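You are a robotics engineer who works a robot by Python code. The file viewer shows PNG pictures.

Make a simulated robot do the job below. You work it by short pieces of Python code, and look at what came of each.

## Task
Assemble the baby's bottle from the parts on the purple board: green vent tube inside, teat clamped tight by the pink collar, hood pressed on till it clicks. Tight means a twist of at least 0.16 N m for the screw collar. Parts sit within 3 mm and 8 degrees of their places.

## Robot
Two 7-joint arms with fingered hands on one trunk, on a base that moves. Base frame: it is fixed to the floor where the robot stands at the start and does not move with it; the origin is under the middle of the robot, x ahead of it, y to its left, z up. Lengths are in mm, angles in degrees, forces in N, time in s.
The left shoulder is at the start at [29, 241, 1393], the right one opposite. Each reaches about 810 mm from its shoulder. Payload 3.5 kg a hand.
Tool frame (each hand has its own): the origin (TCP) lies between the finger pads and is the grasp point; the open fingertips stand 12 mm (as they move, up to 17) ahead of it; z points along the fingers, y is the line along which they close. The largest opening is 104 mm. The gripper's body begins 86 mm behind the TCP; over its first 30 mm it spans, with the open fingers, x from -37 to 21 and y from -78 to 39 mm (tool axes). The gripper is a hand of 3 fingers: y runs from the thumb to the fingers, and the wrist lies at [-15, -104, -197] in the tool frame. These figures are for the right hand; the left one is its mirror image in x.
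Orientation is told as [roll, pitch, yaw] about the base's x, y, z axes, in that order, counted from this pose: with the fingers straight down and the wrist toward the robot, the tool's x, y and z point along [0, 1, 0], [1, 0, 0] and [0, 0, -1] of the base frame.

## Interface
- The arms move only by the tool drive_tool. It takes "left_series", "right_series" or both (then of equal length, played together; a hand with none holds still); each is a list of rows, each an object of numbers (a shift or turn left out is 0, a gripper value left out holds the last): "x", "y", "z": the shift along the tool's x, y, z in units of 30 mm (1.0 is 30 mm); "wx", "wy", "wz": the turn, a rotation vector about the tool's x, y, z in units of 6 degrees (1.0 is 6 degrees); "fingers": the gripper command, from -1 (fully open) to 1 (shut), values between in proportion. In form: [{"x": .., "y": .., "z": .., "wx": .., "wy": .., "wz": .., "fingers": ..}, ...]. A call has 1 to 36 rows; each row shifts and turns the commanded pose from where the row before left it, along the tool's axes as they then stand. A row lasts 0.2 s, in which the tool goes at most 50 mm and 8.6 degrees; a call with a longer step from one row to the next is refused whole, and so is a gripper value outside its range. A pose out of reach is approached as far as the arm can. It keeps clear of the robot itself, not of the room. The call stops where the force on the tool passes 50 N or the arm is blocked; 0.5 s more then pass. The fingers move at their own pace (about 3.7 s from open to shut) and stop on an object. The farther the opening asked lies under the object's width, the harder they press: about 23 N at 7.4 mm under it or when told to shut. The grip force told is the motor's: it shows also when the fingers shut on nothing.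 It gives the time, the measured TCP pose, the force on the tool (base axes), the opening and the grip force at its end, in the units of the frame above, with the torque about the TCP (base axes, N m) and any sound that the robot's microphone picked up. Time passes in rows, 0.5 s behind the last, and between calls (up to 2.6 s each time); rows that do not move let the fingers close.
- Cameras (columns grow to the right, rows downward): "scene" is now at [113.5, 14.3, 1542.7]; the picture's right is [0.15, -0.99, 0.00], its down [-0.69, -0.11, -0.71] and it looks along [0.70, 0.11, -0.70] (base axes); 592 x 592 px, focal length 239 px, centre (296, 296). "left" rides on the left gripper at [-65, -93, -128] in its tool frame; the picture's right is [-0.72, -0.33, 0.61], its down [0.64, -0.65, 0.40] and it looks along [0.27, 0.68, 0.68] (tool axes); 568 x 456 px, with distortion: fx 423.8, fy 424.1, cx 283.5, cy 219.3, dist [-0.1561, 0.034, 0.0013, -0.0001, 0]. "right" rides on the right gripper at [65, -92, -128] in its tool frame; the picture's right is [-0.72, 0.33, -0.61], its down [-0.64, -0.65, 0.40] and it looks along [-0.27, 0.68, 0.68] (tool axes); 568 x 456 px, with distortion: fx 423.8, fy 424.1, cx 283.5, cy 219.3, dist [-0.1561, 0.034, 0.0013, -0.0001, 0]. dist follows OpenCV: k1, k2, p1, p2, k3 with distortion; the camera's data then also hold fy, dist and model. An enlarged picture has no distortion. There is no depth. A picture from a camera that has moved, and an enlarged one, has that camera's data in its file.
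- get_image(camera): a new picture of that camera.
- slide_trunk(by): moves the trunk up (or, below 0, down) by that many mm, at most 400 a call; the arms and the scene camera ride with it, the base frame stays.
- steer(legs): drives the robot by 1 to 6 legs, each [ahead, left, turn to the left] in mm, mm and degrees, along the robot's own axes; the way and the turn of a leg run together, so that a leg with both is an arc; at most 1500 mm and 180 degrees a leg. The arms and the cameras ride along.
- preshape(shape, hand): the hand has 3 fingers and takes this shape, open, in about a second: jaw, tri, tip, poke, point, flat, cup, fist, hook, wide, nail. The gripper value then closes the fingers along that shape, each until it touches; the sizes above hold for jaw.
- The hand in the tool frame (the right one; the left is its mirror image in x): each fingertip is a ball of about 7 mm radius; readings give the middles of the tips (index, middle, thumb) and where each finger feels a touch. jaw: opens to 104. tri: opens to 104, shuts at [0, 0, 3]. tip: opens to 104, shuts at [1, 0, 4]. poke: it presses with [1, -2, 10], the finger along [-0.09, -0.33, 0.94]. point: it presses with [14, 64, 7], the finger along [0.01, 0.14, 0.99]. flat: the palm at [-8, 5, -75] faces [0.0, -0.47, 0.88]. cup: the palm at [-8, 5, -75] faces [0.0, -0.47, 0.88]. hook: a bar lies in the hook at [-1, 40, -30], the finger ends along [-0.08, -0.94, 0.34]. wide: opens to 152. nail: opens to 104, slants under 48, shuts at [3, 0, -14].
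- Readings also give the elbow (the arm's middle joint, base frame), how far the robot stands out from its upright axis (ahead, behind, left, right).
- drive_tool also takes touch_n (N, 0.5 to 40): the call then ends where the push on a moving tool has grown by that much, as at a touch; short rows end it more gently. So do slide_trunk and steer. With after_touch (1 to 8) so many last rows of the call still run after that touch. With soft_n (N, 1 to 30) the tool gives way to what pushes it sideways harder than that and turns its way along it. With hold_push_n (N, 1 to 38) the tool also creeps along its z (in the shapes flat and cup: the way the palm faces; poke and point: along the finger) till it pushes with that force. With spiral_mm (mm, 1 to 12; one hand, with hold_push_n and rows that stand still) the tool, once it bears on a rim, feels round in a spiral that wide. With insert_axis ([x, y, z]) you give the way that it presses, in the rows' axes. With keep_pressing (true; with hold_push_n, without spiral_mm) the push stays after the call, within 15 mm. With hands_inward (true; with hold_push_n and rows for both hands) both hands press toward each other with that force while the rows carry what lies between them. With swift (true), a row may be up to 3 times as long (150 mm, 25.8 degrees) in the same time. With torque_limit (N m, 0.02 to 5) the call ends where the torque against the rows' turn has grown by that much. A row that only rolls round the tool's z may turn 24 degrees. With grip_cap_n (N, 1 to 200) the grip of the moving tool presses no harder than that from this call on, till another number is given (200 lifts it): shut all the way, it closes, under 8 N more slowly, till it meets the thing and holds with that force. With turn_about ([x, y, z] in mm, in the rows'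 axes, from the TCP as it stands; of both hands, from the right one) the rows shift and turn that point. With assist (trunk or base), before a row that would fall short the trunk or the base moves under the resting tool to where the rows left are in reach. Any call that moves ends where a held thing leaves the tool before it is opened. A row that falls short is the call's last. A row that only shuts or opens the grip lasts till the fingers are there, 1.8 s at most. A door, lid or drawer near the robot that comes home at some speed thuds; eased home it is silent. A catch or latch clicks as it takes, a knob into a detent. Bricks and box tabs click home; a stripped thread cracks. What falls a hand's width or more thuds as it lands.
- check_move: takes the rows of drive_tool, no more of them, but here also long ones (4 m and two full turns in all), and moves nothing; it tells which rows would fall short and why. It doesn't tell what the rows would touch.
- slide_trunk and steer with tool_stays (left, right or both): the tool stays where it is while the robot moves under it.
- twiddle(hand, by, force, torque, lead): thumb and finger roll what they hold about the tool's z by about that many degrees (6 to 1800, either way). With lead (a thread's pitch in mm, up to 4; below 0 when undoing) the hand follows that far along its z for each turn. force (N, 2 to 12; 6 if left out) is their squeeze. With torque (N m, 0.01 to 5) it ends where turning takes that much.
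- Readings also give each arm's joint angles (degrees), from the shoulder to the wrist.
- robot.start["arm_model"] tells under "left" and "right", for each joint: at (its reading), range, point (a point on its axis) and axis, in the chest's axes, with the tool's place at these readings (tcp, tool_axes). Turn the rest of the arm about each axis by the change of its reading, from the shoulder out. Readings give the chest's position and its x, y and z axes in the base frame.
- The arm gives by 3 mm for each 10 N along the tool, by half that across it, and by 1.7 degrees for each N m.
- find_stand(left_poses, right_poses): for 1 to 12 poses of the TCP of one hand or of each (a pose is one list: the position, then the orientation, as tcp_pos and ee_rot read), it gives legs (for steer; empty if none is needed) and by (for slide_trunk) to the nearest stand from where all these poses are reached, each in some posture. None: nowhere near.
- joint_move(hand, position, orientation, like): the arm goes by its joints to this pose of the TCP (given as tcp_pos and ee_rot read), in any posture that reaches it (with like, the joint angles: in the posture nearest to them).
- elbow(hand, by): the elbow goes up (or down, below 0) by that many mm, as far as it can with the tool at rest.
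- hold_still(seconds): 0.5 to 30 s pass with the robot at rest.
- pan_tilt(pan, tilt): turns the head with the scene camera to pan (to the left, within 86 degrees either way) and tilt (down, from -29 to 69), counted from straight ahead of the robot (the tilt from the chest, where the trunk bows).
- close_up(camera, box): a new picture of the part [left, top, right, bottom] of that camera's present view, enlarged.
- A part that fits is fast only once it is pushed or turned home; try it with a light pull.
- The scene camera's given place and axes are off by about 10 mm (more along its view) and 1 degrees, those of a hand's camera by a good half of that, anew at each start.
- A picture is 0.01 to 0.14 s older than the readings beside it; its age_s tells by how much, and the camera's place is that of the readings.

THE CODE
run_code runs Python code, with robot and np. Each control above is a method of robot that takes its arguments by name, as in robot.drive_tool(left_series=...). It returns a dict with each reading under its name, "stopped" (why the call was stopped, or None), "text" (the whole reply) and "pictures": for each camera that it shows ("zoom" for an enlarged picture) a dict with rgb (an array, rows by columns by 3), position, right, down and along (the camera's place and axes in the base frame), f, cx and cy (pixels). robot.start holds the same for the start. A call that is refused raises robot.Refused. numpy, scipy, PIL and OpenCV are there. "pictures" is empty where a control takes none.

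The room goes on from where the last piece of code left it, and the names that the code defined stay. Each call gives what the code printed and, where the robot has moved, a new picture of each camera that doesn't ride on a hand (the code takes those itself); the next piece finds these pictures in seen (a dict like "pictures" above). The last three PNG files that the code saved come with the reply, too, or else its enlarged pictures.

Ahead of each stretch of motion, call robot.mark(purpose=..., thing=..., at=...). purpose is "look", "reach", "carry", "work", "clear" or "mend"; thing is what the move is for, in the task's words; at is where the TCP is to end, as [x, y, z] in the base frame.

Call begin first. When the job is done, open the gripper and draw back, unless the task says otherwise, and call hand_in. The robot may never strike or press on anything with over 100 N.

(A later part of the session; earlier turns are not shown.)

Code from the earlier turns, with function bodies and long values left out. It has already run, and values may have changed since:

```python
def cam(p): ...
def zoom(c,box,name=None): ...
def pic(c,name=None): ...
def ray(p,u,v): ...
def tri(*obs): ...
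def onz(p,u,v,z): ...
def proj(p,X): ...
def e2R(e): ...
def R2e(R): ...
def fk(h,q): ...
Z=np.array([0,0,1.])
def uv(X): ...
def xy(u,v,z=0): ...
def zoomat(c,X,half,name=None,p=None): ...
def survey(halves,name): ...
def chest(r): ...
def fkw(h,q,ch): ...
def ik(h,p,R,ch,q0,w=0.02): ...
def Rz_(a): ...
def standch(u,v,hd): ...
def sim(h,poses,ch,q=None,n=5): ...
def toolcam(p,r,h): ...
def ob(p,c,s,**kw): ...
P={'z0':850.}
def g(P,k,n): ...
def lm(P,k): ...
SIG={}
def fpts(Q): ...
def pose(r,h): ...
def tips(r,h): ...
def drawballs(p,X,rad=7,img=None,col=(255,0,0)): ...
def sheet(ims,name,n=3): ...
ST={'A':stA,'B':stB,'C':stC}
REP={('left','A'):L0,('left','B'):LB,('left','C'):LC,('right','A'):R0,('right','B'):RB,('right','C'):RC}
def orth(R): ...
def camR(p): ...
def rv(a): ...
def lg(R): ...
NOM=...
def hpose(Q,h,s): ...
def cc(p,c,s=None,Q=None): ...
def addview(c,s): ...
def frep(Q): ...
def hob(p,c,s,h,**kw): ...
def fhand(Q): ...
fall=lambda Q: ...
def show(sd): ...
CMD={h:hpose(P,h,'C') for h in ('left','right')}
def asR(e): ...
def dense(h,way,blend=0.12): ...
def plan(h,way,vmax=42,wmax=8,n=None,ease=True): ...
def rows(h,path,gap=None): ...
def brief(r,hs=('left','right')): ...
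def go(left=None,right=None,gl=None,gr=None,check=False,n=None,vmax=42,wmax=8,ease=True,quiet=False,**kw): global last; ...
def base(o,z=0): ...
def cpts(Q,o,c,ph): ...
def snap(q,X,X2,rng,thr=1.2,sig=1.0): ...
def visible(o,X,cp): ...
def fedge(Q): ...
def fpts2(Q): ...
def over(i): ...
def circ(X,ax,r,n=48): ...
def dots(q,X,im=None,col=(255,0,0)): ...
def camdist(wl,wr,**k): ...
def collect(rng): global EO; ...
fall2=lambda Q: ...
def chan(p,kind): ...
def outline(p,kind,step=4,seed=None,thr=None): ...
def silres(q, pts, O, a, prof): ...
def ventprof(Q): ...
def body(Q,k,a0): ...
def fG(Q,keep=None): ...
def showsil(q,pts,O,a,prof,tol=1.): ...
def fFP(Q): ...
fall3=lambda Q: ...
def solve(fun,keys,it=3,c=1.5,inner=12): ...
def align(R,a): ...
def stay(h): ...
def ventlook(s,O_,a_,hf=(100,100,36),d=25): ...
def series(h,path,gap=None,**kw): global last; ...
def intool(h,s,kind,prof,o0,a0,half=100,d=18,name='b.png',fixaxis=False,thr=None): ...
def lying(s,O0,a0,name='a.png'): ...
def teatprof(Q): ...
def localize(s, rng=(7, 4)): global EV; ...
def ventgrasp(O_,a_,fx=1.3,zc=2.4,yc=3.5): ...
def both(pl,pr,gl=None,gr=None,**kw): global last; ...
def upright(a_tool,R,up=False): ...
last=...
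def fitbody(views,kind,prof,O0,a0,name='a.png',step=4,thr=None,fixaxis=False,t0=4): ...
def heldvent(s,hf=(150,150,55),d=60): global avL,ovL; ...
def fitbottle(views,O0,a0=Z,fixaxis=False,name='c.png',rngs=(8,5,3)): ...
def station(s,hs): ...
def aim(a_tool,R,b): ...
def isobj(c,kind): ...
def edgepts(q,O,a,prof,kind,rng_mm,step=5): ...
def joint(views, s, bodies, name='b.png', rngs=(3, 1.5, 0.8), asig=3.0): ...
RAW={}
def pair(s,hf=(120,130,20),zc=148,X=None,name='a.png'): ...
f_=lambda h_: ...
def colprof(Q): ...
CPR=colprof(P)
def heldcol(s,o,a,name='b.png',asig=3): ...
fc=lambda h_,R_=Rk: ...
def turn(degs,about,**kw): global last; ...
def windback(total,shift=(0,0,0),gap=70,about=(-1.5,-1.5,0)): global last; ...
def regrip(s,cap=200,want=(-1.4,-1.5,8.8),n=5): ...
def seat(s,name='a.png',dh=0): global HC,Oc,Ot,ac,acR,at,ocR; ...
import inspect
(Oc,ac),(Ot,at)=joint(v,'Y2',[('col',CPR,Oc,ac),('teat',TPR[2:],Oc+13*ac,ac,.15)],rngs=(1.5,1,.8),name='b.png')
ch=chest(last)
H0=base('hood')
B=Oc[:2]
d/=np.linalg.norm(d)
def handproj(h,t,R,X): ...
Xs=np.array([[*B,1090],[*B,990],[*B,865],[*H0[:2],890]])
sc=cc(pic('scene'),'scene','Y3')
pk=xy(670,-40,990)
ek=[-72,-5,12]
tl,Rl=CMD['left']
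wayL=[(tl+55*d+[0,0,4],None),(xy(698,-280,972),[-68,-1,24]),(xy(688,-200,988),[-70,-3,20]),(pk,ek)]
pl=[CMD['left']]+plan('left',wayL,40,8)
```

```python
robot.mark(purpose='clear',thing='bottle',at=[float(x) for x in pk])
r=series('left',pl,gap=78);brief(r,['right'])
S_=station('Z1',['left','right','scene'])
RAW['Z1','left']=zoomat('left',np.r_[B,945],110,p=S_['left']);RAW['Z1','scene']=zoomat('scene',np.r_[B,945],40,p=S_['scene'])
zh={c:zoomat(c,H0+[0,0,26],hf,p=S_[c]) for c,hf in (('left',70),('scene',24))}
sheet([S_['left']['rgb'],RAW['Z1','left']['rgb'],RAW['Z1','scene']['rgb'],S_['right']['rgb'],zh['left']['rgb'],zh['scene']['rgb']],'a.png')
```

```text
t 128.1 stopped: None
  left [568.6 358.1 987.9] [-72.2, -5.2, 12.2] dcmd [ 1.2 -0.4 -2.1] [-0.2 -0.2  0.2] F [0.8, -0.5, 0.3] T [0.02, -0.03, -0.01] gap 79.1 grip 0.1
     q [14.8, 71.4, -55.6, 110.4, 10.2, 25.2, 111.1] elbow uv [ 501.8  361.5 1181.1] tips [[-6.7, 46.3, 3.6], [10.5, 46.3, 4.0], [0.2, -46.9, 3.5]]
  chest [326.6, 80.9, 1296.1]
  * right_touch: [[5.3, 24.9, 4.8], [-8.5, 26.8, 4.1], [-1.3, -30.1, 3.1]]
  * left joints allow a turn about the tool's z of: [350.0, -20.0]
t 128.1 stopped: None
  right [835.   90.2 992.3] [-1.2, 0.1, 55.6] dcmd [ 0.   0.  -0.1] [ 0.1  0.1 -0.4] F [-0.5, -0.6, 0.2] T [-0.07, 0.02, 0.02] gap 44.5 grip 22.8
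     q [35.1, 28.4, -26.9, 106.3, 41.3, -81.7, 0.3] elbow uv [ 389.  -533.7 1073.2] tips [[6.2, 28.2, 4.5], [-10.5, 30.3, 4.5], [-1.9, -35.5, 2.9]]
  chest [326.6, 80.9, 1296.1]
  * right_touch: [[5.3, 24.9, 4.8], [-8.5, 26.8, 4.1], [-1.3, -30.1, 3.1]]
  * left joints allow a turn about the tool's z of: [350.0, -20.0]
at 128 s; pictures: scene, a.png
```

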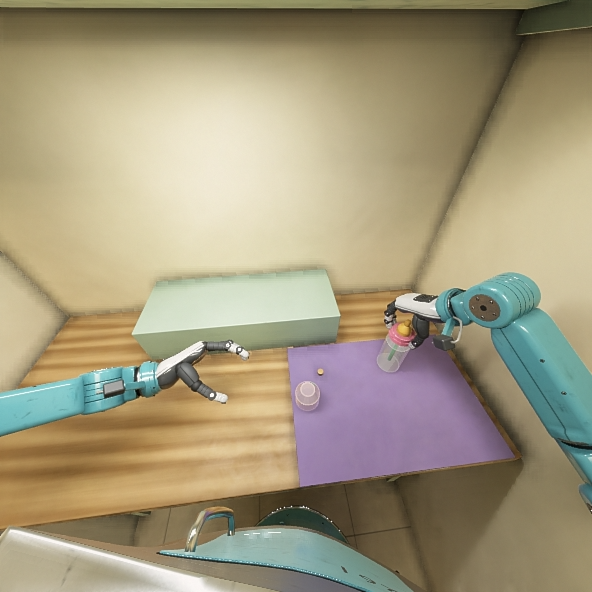

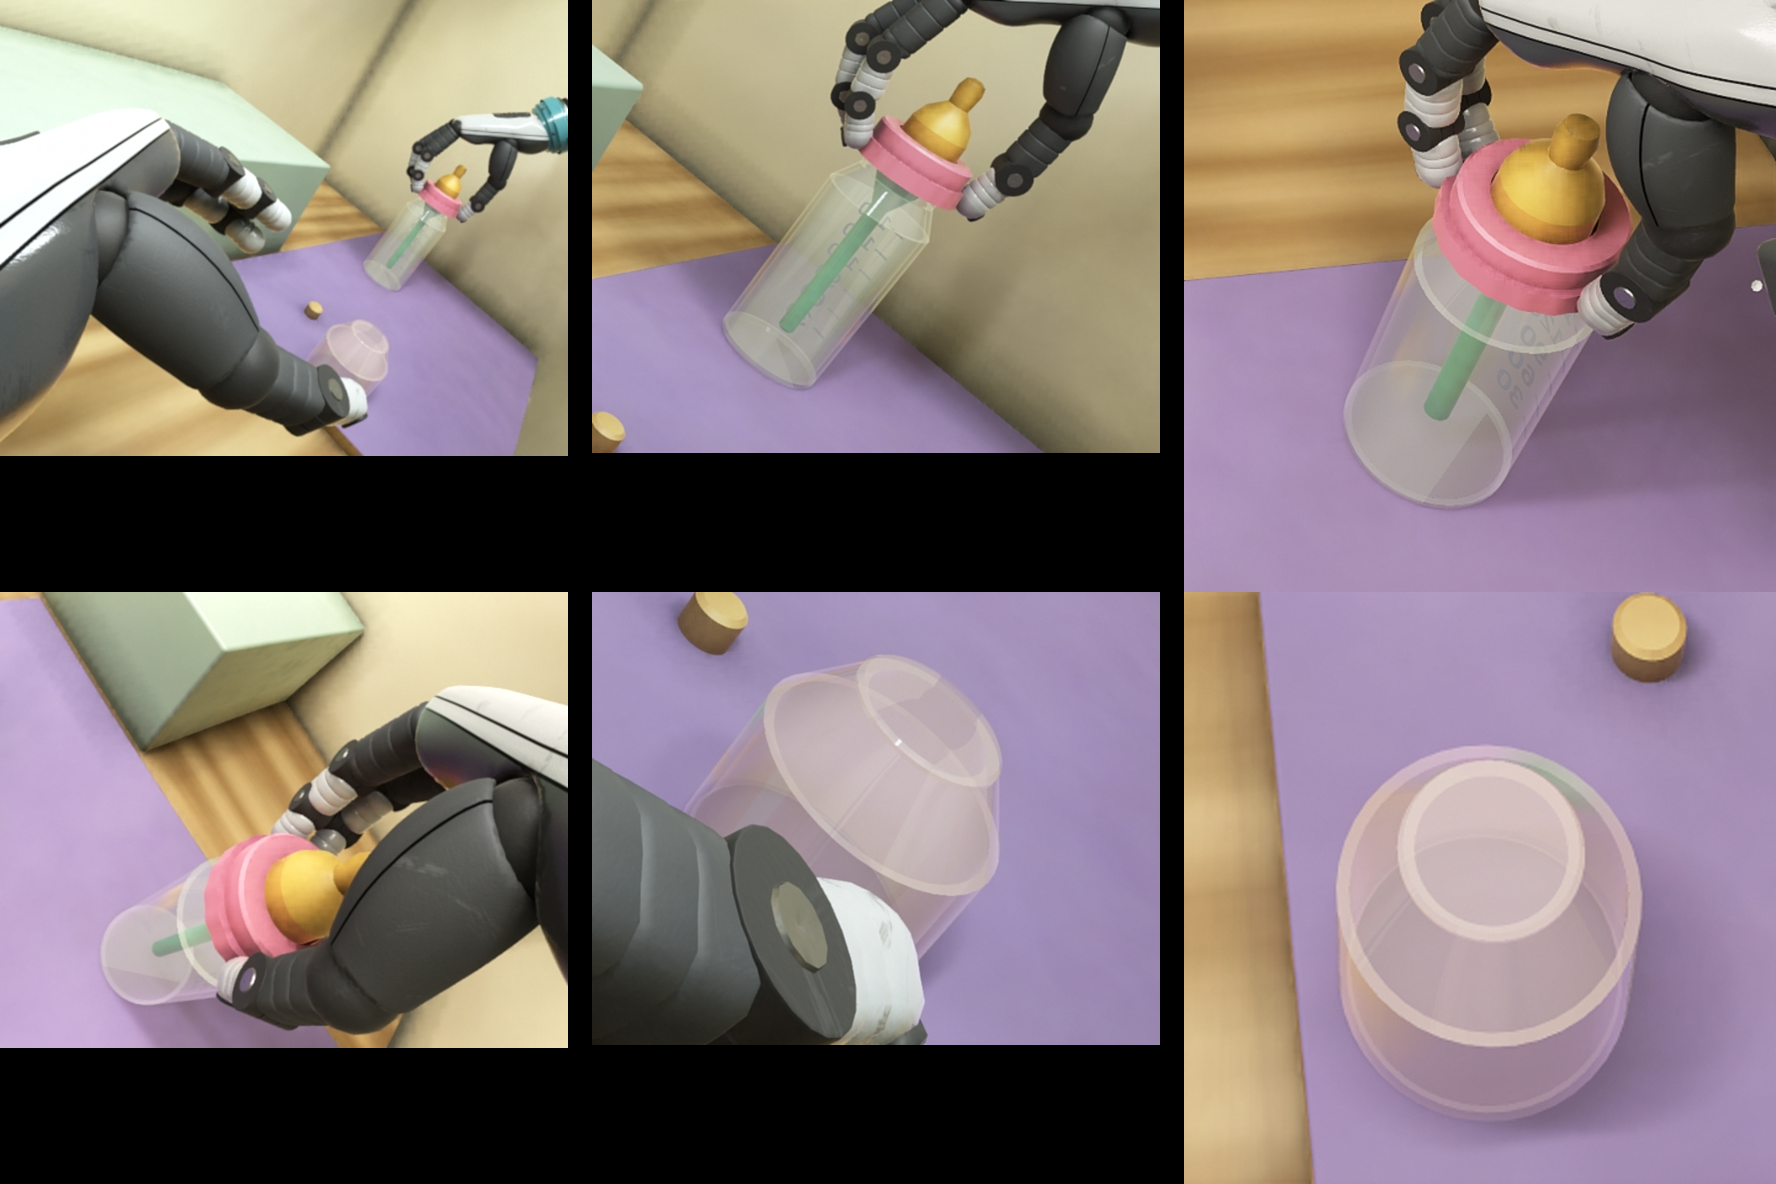

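```python
HCS=[(0,28.2,1),(P['hood_sh'],P['r.hood_sh'],0),(P['hood_sh'],P['r.hood_shi'],0),(P['hood_top'],P['r.hood_top'],0),(P['hood_top'],P['r.hood_topi'],0)]
BCS=[(0,P['r.bot_b'],1),(P['bot_sh'],P['r.bot_sh'],0),(P['bot_sh'],P['r.bot_shi'],0)]
def multi(views,s,bodies,name='b.png',rngs=(2.0,1.0,.7),camsig=(.8,.1)):
    # views: [(cam,raw)], bodies: [(kind,model,O0,a0,possig(3),axissig)], ranges in mm
    ks=[]
    for b,B_ in enumerate(bodies):
        for i in range(5): P[f'j{b}_{i}']=float(B_[2][i]) if i<3 else 0.;ks.append(f'j{b}_{i}')
    vk=[k for k in P if k.startswith('v.') and k.split('.')[2]==s and k.split('.')[1] in [c for c,_ in views]]
    V0={k:P[k] for k in vk};keep={k:SIG.pop(k) for k in vk if k in SIG};sig={k:camsig[int(k[-1])>2] for k in vk}
    def pts(Q,b,d,r,ph):
        O,a=body(Q,f'j{b}_',bodies[b][3]);e1=np.cross(a,[0,1,0]);e1/=np.linalg.norm(e1);e2=np.cross(a,e1);return O+d*a+r*(np.cos(ph)[:,None]*e1+np.sin(ph)[:,None]*e2)
    ph0=np.linspace(0,2*np.pi,72,endpoint=False)
    for rng in rngs:
        E=[];S=[]
        for i,(c,raw) in enumerate(views):
            q=cc(raw,c,s);Hh,Ww=q['rgb'].shape[:2]
            for b,B_ in enumerate(bodies):
                O,a=body(P,f'j{b}_',B_[3]);px=q['f']/np.linalg.norm(O-q['position'])
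                if (O-q['position'])@q['along']<40: continue
                if B_[0]=='circ':
                    for d,r,front in B_[1]:
                        X=pts(P,b,d,r,ph0);m,n,ok,pr=snap(q,X,pts(P,b,d,r,ph0+.01),max(rng*px,2))
                        ok&=pr.mean(-1).min(1)>105
                        v=q['position']-O-d*a
                        if front and v@a>0: v=v-a*(v@a);ok&=((X-O)@v)/r/np.linalg.norm(v)>.15
                        if ok.sum()>3: E.append((i,b,d,r,ph0[ok],m[ok],n[ok]))
                else:
                    u=proj(q,O+10*a)[0]
                    if 0<u[0]<Ww and 0<u[1]<Hh:
                        p_=edgepts(q,O,a,B_[1],B_[0],rng*1.3)
                        if len(p_): S.append((i,b,p_))
        def f(Q):
            qs=[cc(raw,c,s,Q) for c,raw in views]
            o=[((proj(qs[i],pts(Q,b,d,r,ph))-m)*n).sum(1)/1.3 for i,b,d,r,ph,m,n in E]
            o+=[silres(qs[i],p_,*body(Q,f'j{b}_',bodies[b][3]),bodies[b][1])/.3 for i,b,p_ in S]
            o+=[[(Q[k]-V0[k])/sig[k] for k in vk]]+[np.r_[(g(Q,f'j{b}_',3)-B_[2])/B_[4],g(Q,f'j{b}_',5)[3:]/B_[5]] for b,B_ in enumerate(bodies)]
            return np.concatenate(o)
        solve(f,ks+vk,it=2,c=1.2)
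    SIG.update(keep);res=[body(P,f'j{b}_',B_[3]) for b,B_ in enumerate(bodies)]
    print('med res %.2f'%np.sqrt(np.median(f(P)**2)),[(O.round(1).tolist(),a.round(3).tolist()) for O,a in res])
    if name:
        ims=[]
        for i,(c,raw) in enumerate(views):
            q=dict(cc(raw,c,s))
            for i_,b,d,r,ph,m,n in E:
                if i_==i: q['rgb']=dots(q,pts(P,b,d,r,ph))
            for i_,b,p_ in S:
                if i_==i: q['rgb']=showsil(q,p_,*res[b],bodies[b][1],.4)
            ims.append(q['rgb'])
        sheet(ims,name)
    for k in ks: del P[k]
    return res
zr=zoomat('right',np.r_[B,945],170,p=S_['right'])
vs=[('left',RAW['Z1','left']),('scene',RAW['Z1','scene']),('right',zr),('left',zh['left']),('scene',zh['scene'])]
for i in range(6): P[f'v.scene.Z1.{i}']=P[f'v.scene.Y2.{i}']
res=multi(vs,'Z1',[('circ',HCS,H0,Z,np.array([2,2,.1]),.01),('circ',BCS,Oc-120*ac,ac,3,2),('col',CPR,Oc,ac,3,2)],rngs=(2.5,2,1,.7))
```

```text
med res 0.33 [([643.8, 228.3, 862.7], [-0.0, 0.0, 1.0]), ([835.3, 86.0, 863.9], [-0.012, -0.003, 1.0]), ([835.0, 85.4, 982.0], [-0.005, -0.005, 1.0])]
at 128 s; pictures: b.png
```

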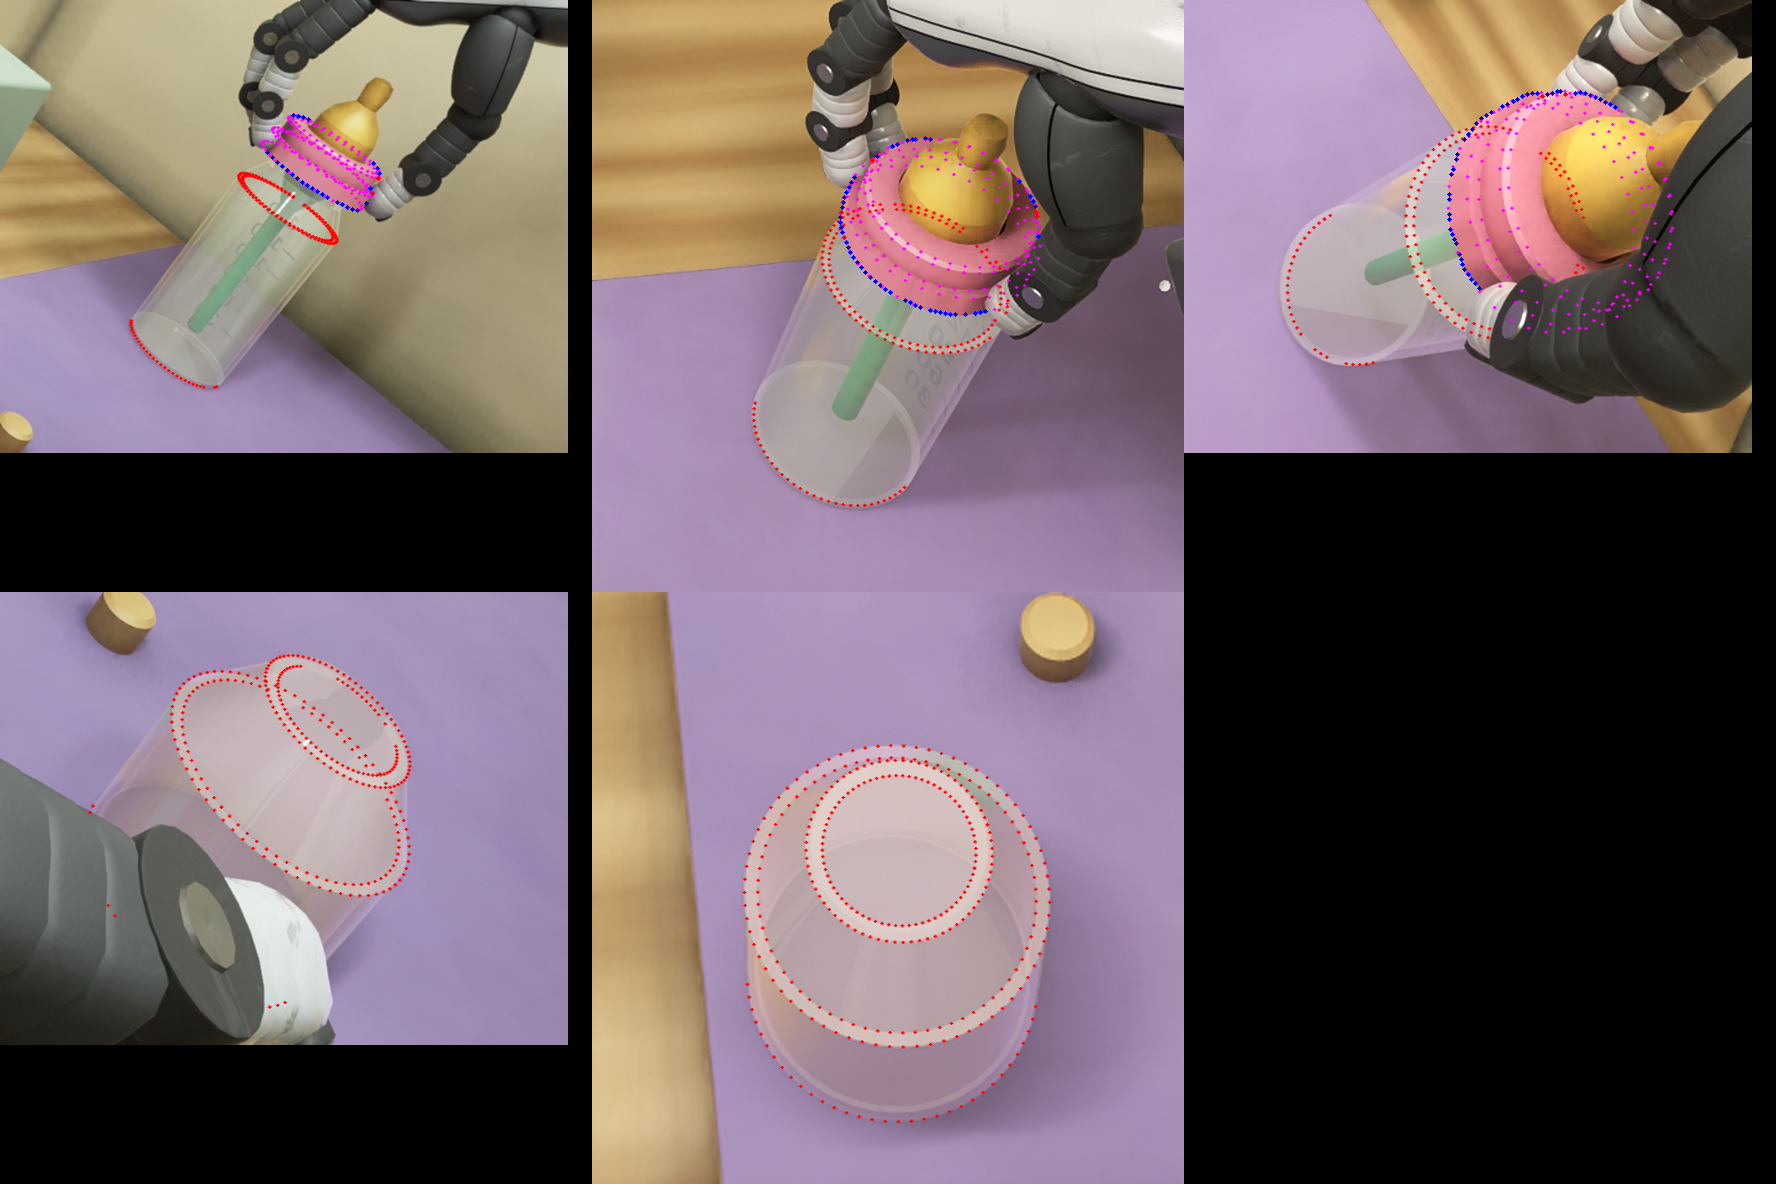

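```python
(Oh,ah),(Ob,ab_),(Oc,ac)=res
Hxy=(Oh+H0)/2
CMD['right']=hpose(P,'right','Z1');t,R=CMD['right'];print(t,R.T@(Oc-t))
Rh=e2R([0,0,50]);tg=Hxy-Rh@np.array([-2,-2,27.5])
dx=R[:,0]*[1,1,0]
wayR=[(t+[0,0,22],None),(t+20*dx+[0,0,42],[0,0,55]),(t+60*dx+[0,0,45],[0,0,54]),(t+130*dx+[0,0,25],[0,0,52]),(tg-25*dx+[0,0,85],Rh),(tg+[0,0,48],Rh),(tg,Rh)]
pr=[CMD['right']]+plan('right',wayR,32,8)
sim('right',[(str(i),p,R if e is None else e) for i,(p,e) in enumerate(wayR)],chest(last))
ck=robot.check_move(right_series=rows('right',pr,82))['text'];print(len(pr),ck)
if ck.startswith('every row'):
    robot.mark(purpose='reach',thing='hood',at=[float(x) for x in tg])
    r=series('right',pr,gap=82)
    def look(s,Xh,hh=(70,190,24),Xb=None,hb=(90,None,36),prev=None):
        S_=station(s,['left','right','scene']);vs=[]
        if prev:
            for c in ('left','scene'):
                for i in range(6):
                    if c=='scene': P[f'v.{c}.{s}.{i}']=P[f'v.{c}.{prev}.{i}']
        for X,hs in ((Xh,hh),(Xb,hb)):
            if X is None: continue
            for c,h_ in zip(('left','right','scene'),hs):
                if h_: vs.append((c,zoomat(c,X,h_,p=S_[c])))
        sheet([q['rgb'] for _,q in vs],'a.png');return vs
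    vs=look('Z2',Hxy+[0,0,26],Xb=Oc-[0,0,30],prev='Z1')
    res=multi(vs,'Z2',[('circ',HCS,Hxy,Z,np.array([2,2,.1]),.01),('col',CPR,Oc,Z,np.array([3,3,.5]),.5)],rngs=(3,2,1,.7))
    t,R=hpose(P,'right','Z2');print('hood in tool',R.T@(res[0][0]-t),(R.T@Z).round(3).tolist())
```

```text
[834.8  90.1 989.9] [-2.8 -3.7  8. ]
right 0 err 0.0 [ 38.  28. -26. 107.  44. -85.   1.] elb [ 401. -534. 1083.] wr [ 640. -462. 1211.]
right 1 err 0.0 [ 38.  27. -27. 111.  42. -89.   6.] elb [ 407. -530. 1084.] wr [ 630. -444. 1229.]
right 2 err 0.0 [ 38.  24. -30. 117.  38. -92.  12.] elb [ 412. -515. 1075.] wr [ 616. -405. 1232.]
right 3 err 0.0 [ 34.  18. -38. 122.  26. -95.  21.] elb [ 410. -480. 1054.] wr [ 590. -336. 1212.]
right 4 err 0.0 [ 30.  10. -50. 120.  11. -94.  29.] elb [ 404. -429. 1032.] wr [ 569. -252. 1172.]
right 5 err 0.0 [ 26.   9. -55. 116.   6. -88.  31.] elb [ 388. -417. 1021.] wr [ 561. -229. 1135.]
right 6 err 0.0 [ 23.  10. -56. 110.   3. -79.  32.] elb [ 370. -421. 1015.] wr [ 561. -229. 1087.]
14 every row is in reach
right fingertips at the last pose, as now bent (base frame): [[662.0, 258.0, 884.0], [675.0, 248.0, 884.0], [626.0, 204.0, 884.0]]
t 132.4 stopped: None
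  right [646.7 228.8 885.8] [-1.1, -0.9, 50.0] dcmd [ 2.4 -2.4 -4.4] [-0.  -1.4 -0. ] F [-0.1, -0.1, 0.3] T [0.0, 0.0, -0.02] gap 82.7 grip 0.0
     q [24.6, 11.9, -59.2, 109.2, 2.6, -77.4, 34.4] elbow uv [ 376.  -429.3 1019.6] tips [[6.3, 48.2, 4.4], [-11.0, 47.8, 4.4], [-0.2, -48.4, 3.4]]
  chest [327.1, 79.5, 1295.2]
  * right joints allow a turn about the tool's z of: [40.0, -210.0]
med res 0.36 [([643.9, 228.0, 862.7], [-0.0, 0.0, 1.0]), ([836.4, 85.2, 979.5], [-0.016, -0.016, 1.0])]
hood in tool [ 0.1 -2.8 22.8] [0.011, -0.021, -1.0]
at 132 s; pictures: scene, a.png, b.png
```

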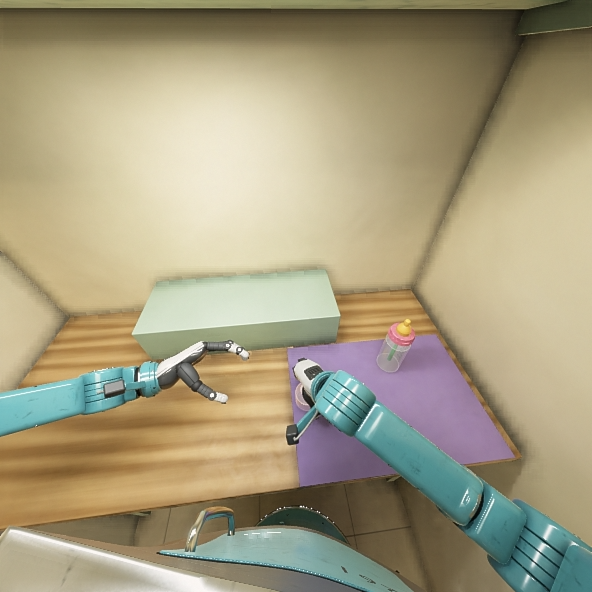

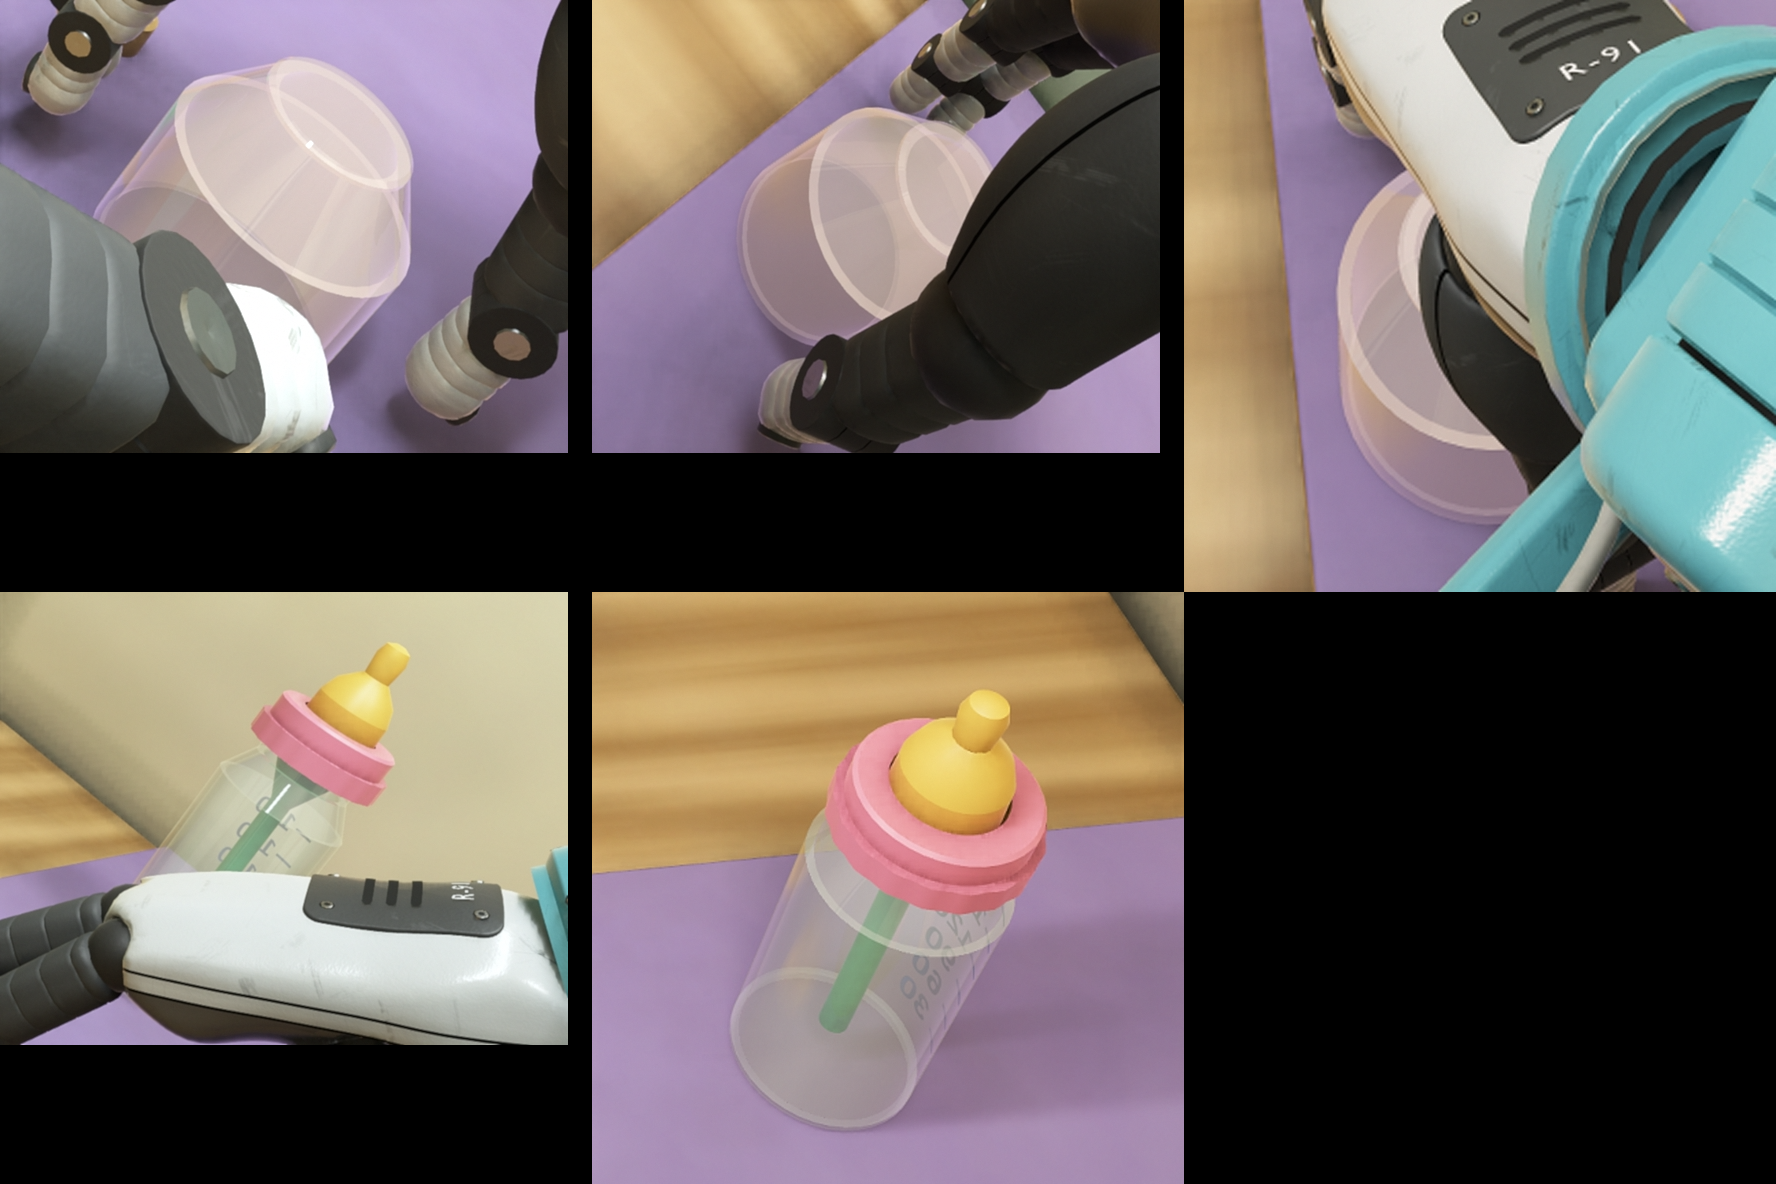

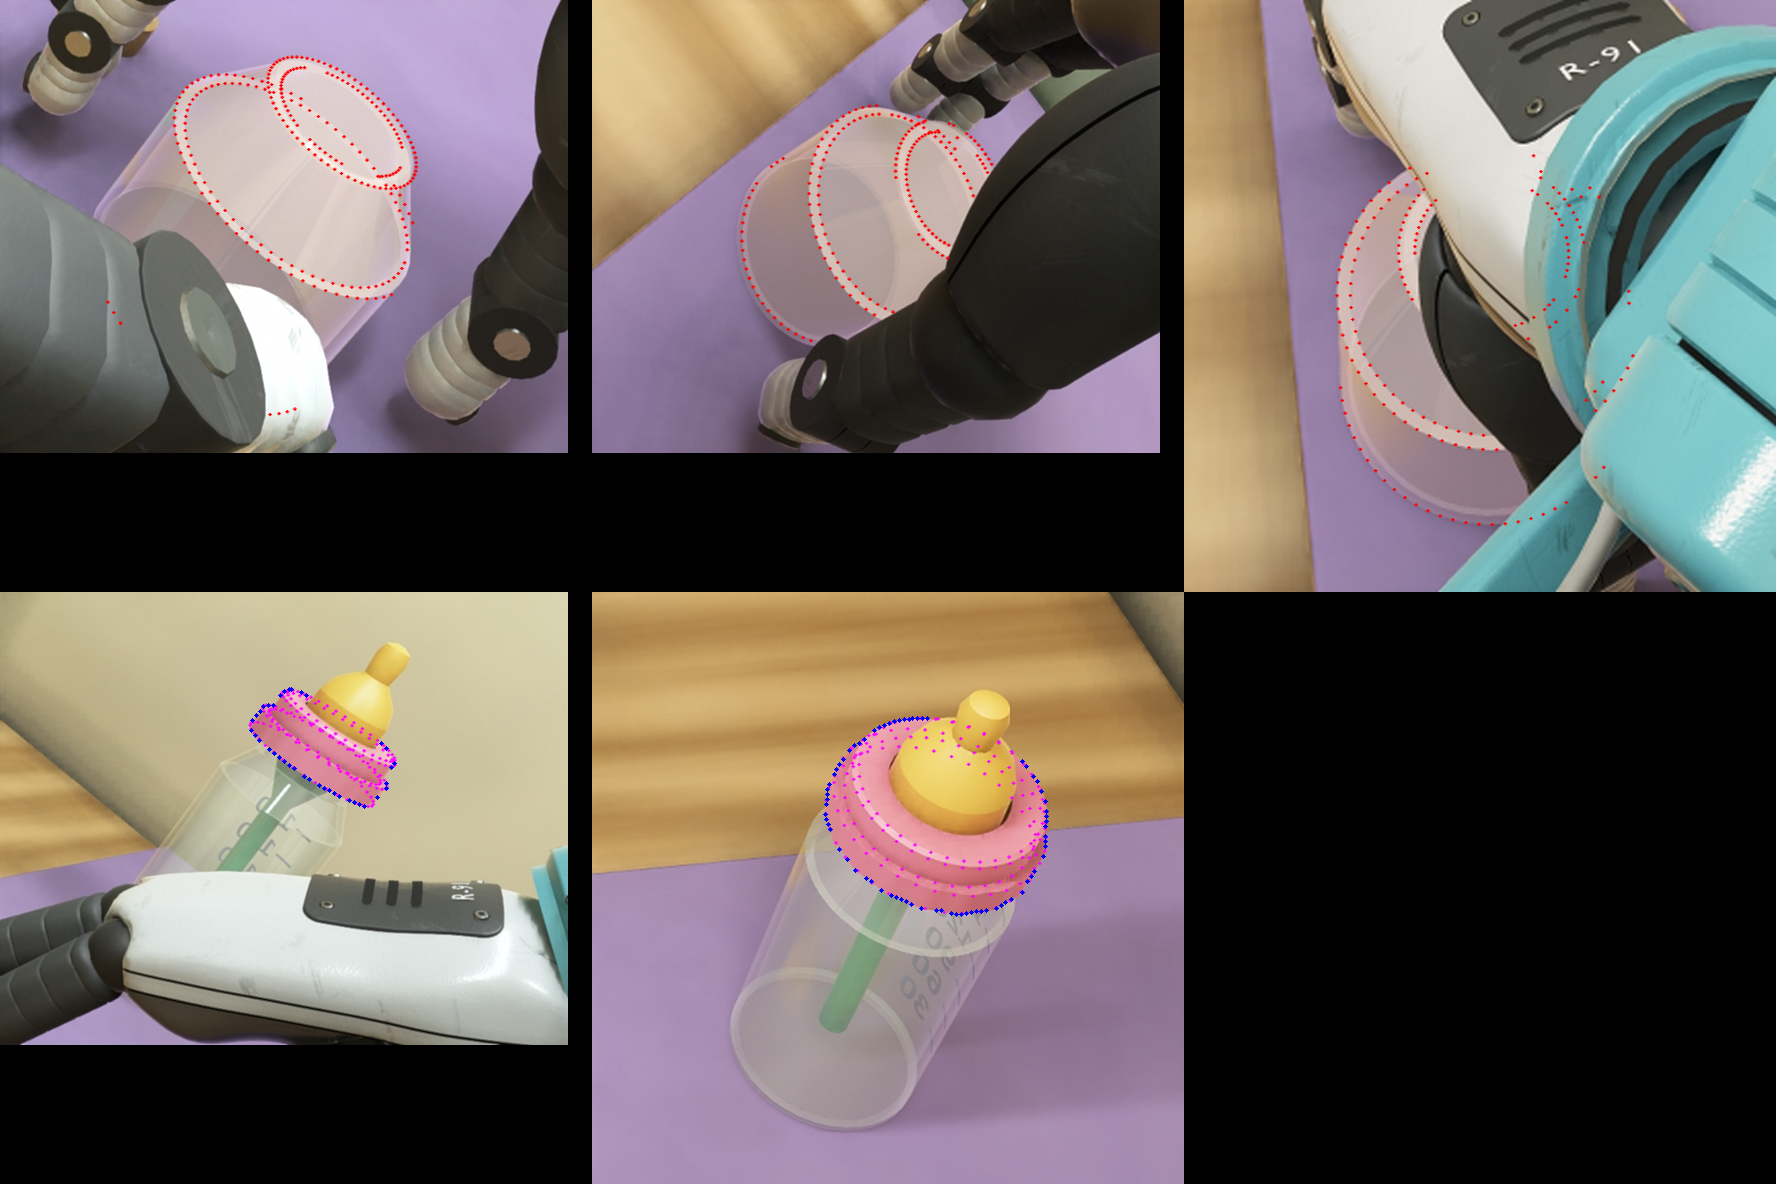

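```python
(Oh,ah),(Oc,ac)=res
t,R=CMD['right']=hpose(P,'right','Z2');R2=aim(np.array([0,0,-1.]),R,Z);tg=Oh-R2@np.array([-1.8,-2,25])
robot.mark(purpose='reach',thing='hood',at=[float(x) for x in tg])
r=series('right',[(tg,R2)]*7,gap=0,grip_cap_n=200)
vs=look('Z3',Hxy+[0,0,26],prev='Z2')
res=multi(vs,'Z3',[('circ',HCS,Oh,Z,np.array([2,2,.5]),1.)],rngs=(2,1.2,.7))
t,R=hpose(P,'right','Z3');ohR,ahR=R.T@(res[0][0]-t),R.T@res[0][1];print('hood in tool',ohR,ahR.round(3).tolist())
```

```text
t 134.3 stopped: None
  right [645.6 230.1 889.2] [-1.5, -2.3, 50.1] dcmd [ 1.8 -0.6  1.5] [ 0.8 -2.6  0. ] F [-0.4, -0.4, 0.1] T [0.01, -0.01, 0.01] gap 49.0 grip 22.8
     q [24.0, 12.0, -59.8, 110.2, 0.8, -77.3, 34.9] elbow uv [ 369.6 -432.6 1018.2] tips [[6.3, 30.8, 4.2], [-10.6, 29.8, 4.2], [0.3, -34.9, 2.8]]
  chest [327.1, 79.4, 1295.2]
  * left_mean force: [-0.01, -0.08, 0.08]
  * right_mean force: [-0.07, 0.08, 0.17]
  * right_touch: [[4.6, 25.5, 4.0], [-9.8, 25.4, 4.5], [0.4, -29.7, 3.0]]
  * right joints allow a turn about the tool's z of: [40.0, -220.0]
med res 0.38 [([643.0, 227.1, 862.8], [0.006, -0.009, 1.0])]
hood in tool [-0.5 -5.1 25.7] [-0.037, 0.037, -0.999]
at 134 s; pictures: scene, a.png, b.png
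```

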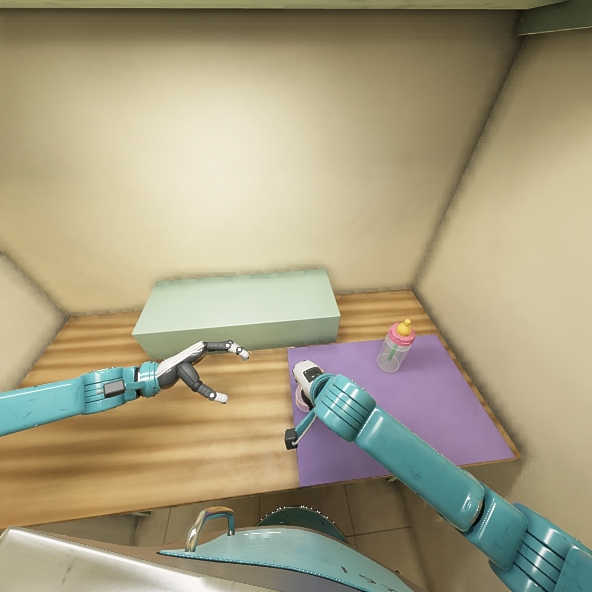

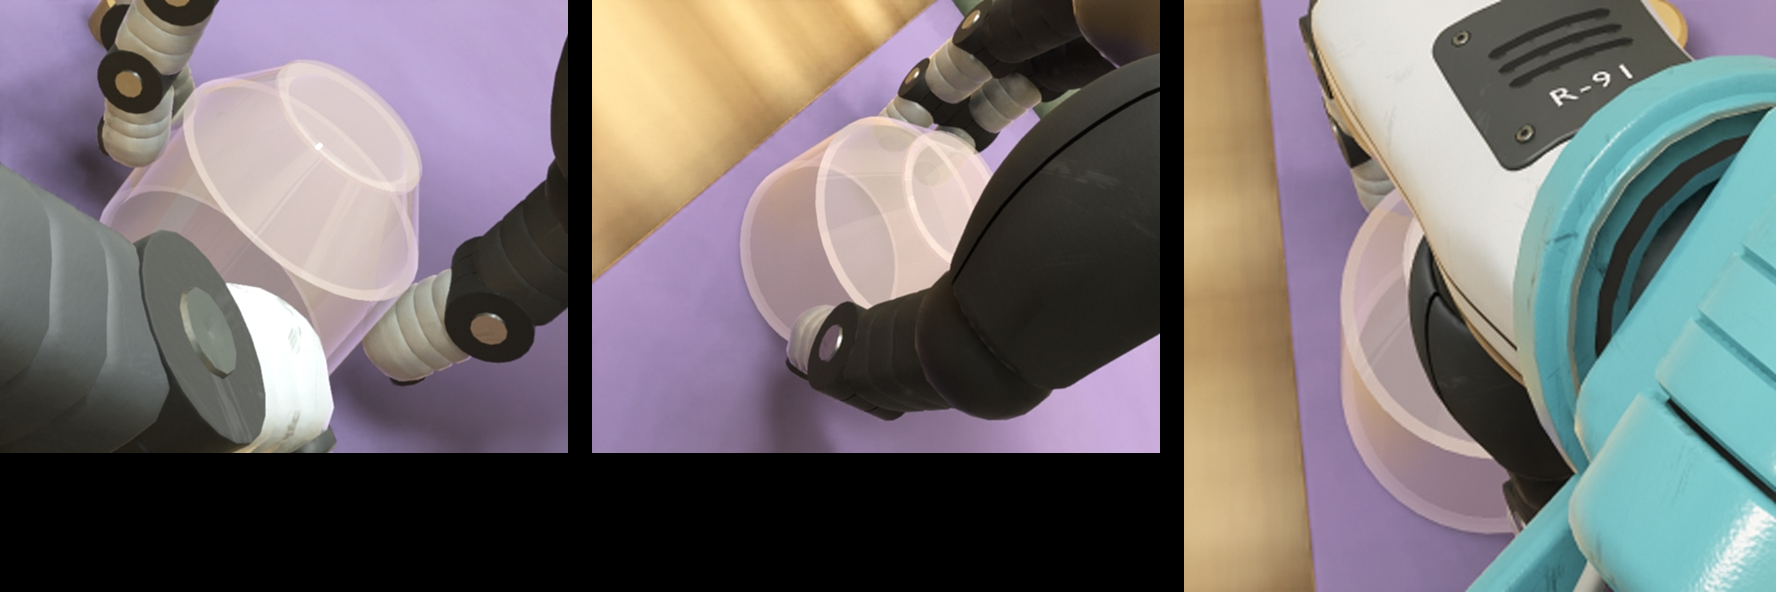

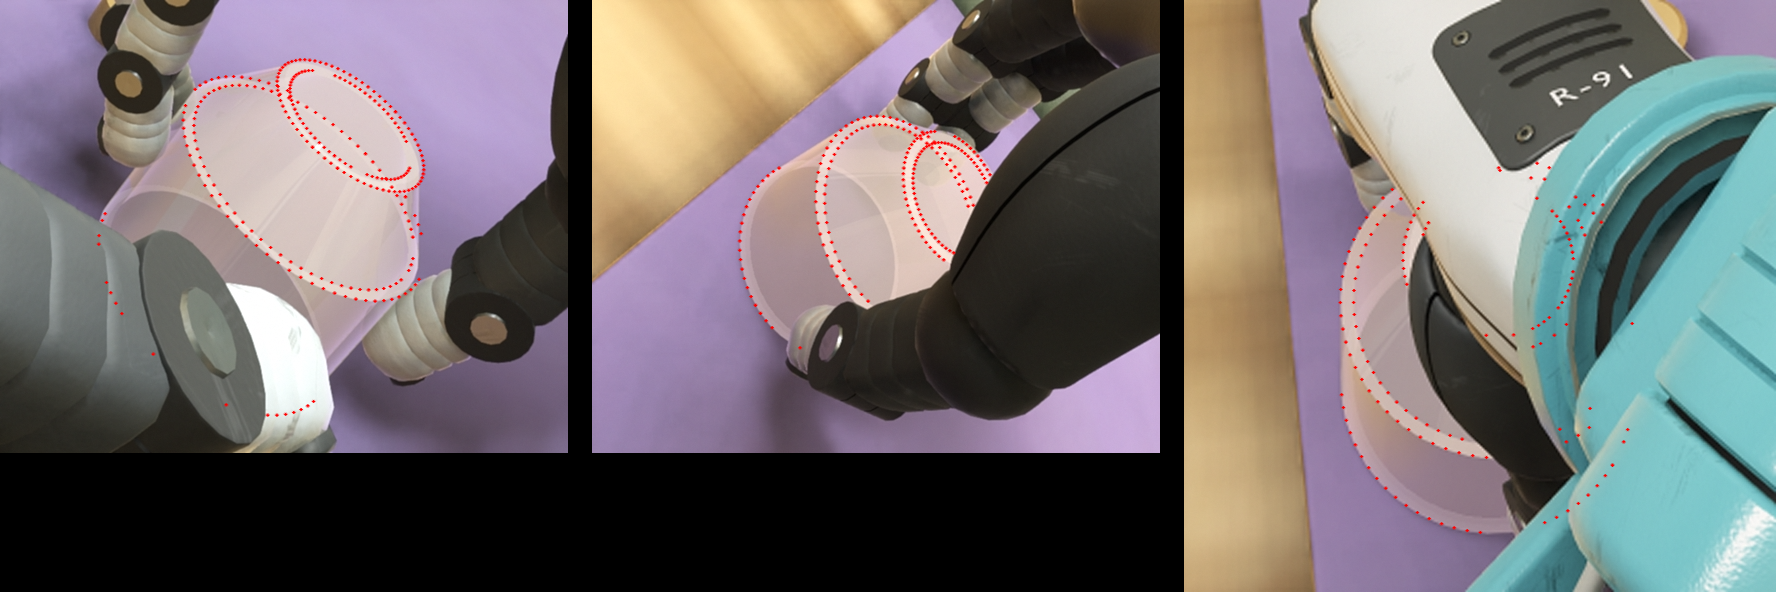

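```python
import re,ast
def tipsat(rw):
    tx=robot.check_move(right_series=rw)['text'];m=re.search(r'\(base frame\): (\[\[.*\]\])',tx);return np.array(ast.literal_eval(m.group(1))),tx.split('\n')[0]
tl_=np.array(last['right_fingertips']);t,R=pose(last,'right')
print('measured tips',(t+tl_@R.T).mean(0),'CMD tips',(CMD['right'][0]+tl_@CMD['right'][1].T).mean(0))
a0,tx=tipsat([{'z':0.}]);print(a0.mean(0),tx)
for k in 'xyz':
    a,tx=tipsat([{k:-20.}]);print(k,(-(a-a0).mean(0)/600).round(4).tolist(),R[:,'xyz'.index(k)].round(4).tolist(),tx[:100])
print(fkw('right',np.array(last['right_joint angles']),chest(last))[0],R2e(fkw('right',np.array(last['right_joint angles']),chest(last))[1]))
print(fkw('right',np.array(ST['Z2']['right_joint angles']),chest(last))[0],R2e(fkw('right',np.array(ST['Z2']['right_joint angles']),chest(last))[1]))
```

```text
measured tips [652.3 235.9 885.8] CMD tips [650.4 236.4 884. ]
[652.  237.3 886.3] every row is in reach
x [-0.7639, 0.6444, -0.0294] [-0.7662, 0.642, -0.0262] right hand would fall short: row 1 (row 1: the arm is stretched; short by 82.0 mm and 0.0 degrees; t
y [0.6433, 0.7644, 0.0389] [0.6409, 0.7665, 0.0401] right hand would fall short: row 1 (row 1: the arm would meet the robot's body; short by 491.0 mm an
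z [0.0483, 0.0111, -0.9989] [0.0458, 0.014, -0.9989] every row is in reach
[646.2 229.9 888.6] [-1.5 -2.3 50. ]
[649.1 229.5 886.3] [-1.  -1.2 50. ]
at 134 s; pictures: scene
```

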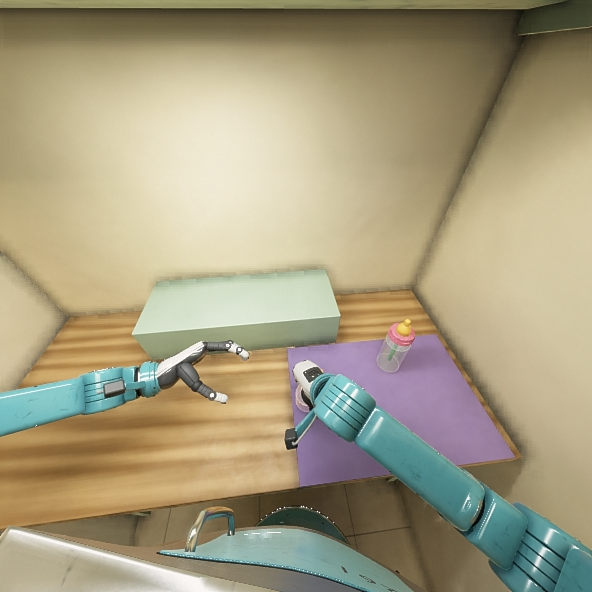

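```python
for s in ('Z1','Z2','Z3'): print(s,{c:g(P,f'v.{c}.{s}.',6).round(2).tolist() for c in('left','right','scene')})
def solve2(fun,keys,npri,it=2,c=1.2,inner=12):
    def f(x):
        Q=dict(P);Q.update(zip(keys,x));return fun(Q)
    x=np.array([P[k] for k in keys],float)
    for _ in range(it):
        r=f(x);J=np.stack([(f(x+1e-2*e)-r)/1e-2 for e in np.eye(len(x))],1);d=np.zeros(len(x))
        for j in range(inner):
            e=r+J@d;w=1/np.sqrt(1+(e/c)**2) if j<inner//2 else 1/(1+(e/c/1.5)**2)
            w*=.15;w[-npri:]=1
            A=J.T@(J*w[:,None])+1e-4*np.eye(len(x));d=-np.linalg.solve(A,J.T@(w*r))
        x=x+d
    P.update(zip(keys,map(float,x)))
src=inspect.getsource(multi).replace("solve(f,ks+vk,it=2,c=1.2)","solve2(f,ks+vk,len(vk)+5*len(bodies))")
exec(src)
def resetcam(s):
    for h in ('left','right'):
        p=REP[h,s];t,R=pose(ST[s],h);n,Rn=NOM[h];m=g(P,'n.'+h,6)
        R2=camR(p)@(Rn@rv(m[3:])).T;w=lg(R2@R.T)*.45;t2=p['position']-rv(w)@R@(n+Rn@m[:3])
        for i,x in enumerate(np.r_[(t2-t)*.45,w]): P[f'v.{h}.{s}.{i}']=float(x)
    for i in range(6): P[f'v.scene.{s}.{i}']=0.
vs=look('Z4',Hxy+[0,0,26],Xb=Oc-[0,0,30])
res=multi(vs,'Z4',[('circ',HCS,res[0][0],res[0][1],np.array([2,2,.5]),2.),('col',CPR,Oc+[0,0,2],Z,np.array([3,3,1]),.3),('circ',BCS,np.r_[Oc[:2],863],Z,np.array([3,3,.5]),.1)],rngs=(3,2,1.2,.7,.7))
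t,R=hpose(P,'right','Z4');ohR,ahR=R.T@(res[0][0]-t),R.T@res[0][1];print('hood in tool',ohR,ahR.round(3).tolist())
print({c:g(P,f'v.{c}.Z4.',6).round(2).tolist() for c in('left','right','scene')})
```

```text
Z1 {'left': [-0.9, -2.62, -0.16, 0.03, -0.02, 0.09], 'right': [-0.2, -0.08, -2.4, -0.02, 1.29, 0.03], 'scene': [-1.51, -0.56, -0.97, -0.12, 0.14, 0.1]}
Z2 {'left': [-0.43, -6.47, -1.22, 1.19, -0.61, 0.52], 'right': [-0.37, 1.52, -0.33, -0.5, 2.65, 0.03], 'scene': [-0.82, -0.39, -0.16, -0.14, 0.22, 0.35]}
Z3 {'left': [0.44, -4.54, -0.01, 1.14, -0.02, 0.02], 'right': [-0.86, 0.94, -0.58, -0.04, 0.01, -0.05], 'scene': [-0.92, -0.39, -0.15, -0.12, 0.24, 0.33]}
med res 0.40 [([643.8, 227.7, 862.6], [0.006, -0.008, 1.0]), ([836.1, 87.0, 981.8], [-0.002, 0.001, 1.0]), ([835.7, 87.0, 863.4], [-0.001, 0.001, 1.0])]
hood in tool [-0.7 -4.9 26.2] [-0.037, 0.038, -0.999]
{'left': [-0.57, -0.52, -0.51, 0.02, 0.1, 0.03], 'right': [-0.39, 1.38, -0.29, -0.02, -0.03, -0.05], 'scene': [0.09, 0.02, 0.23, -0.02, 0.02, 0.08]}
at 134 s; pictures: a.png, b.png
```

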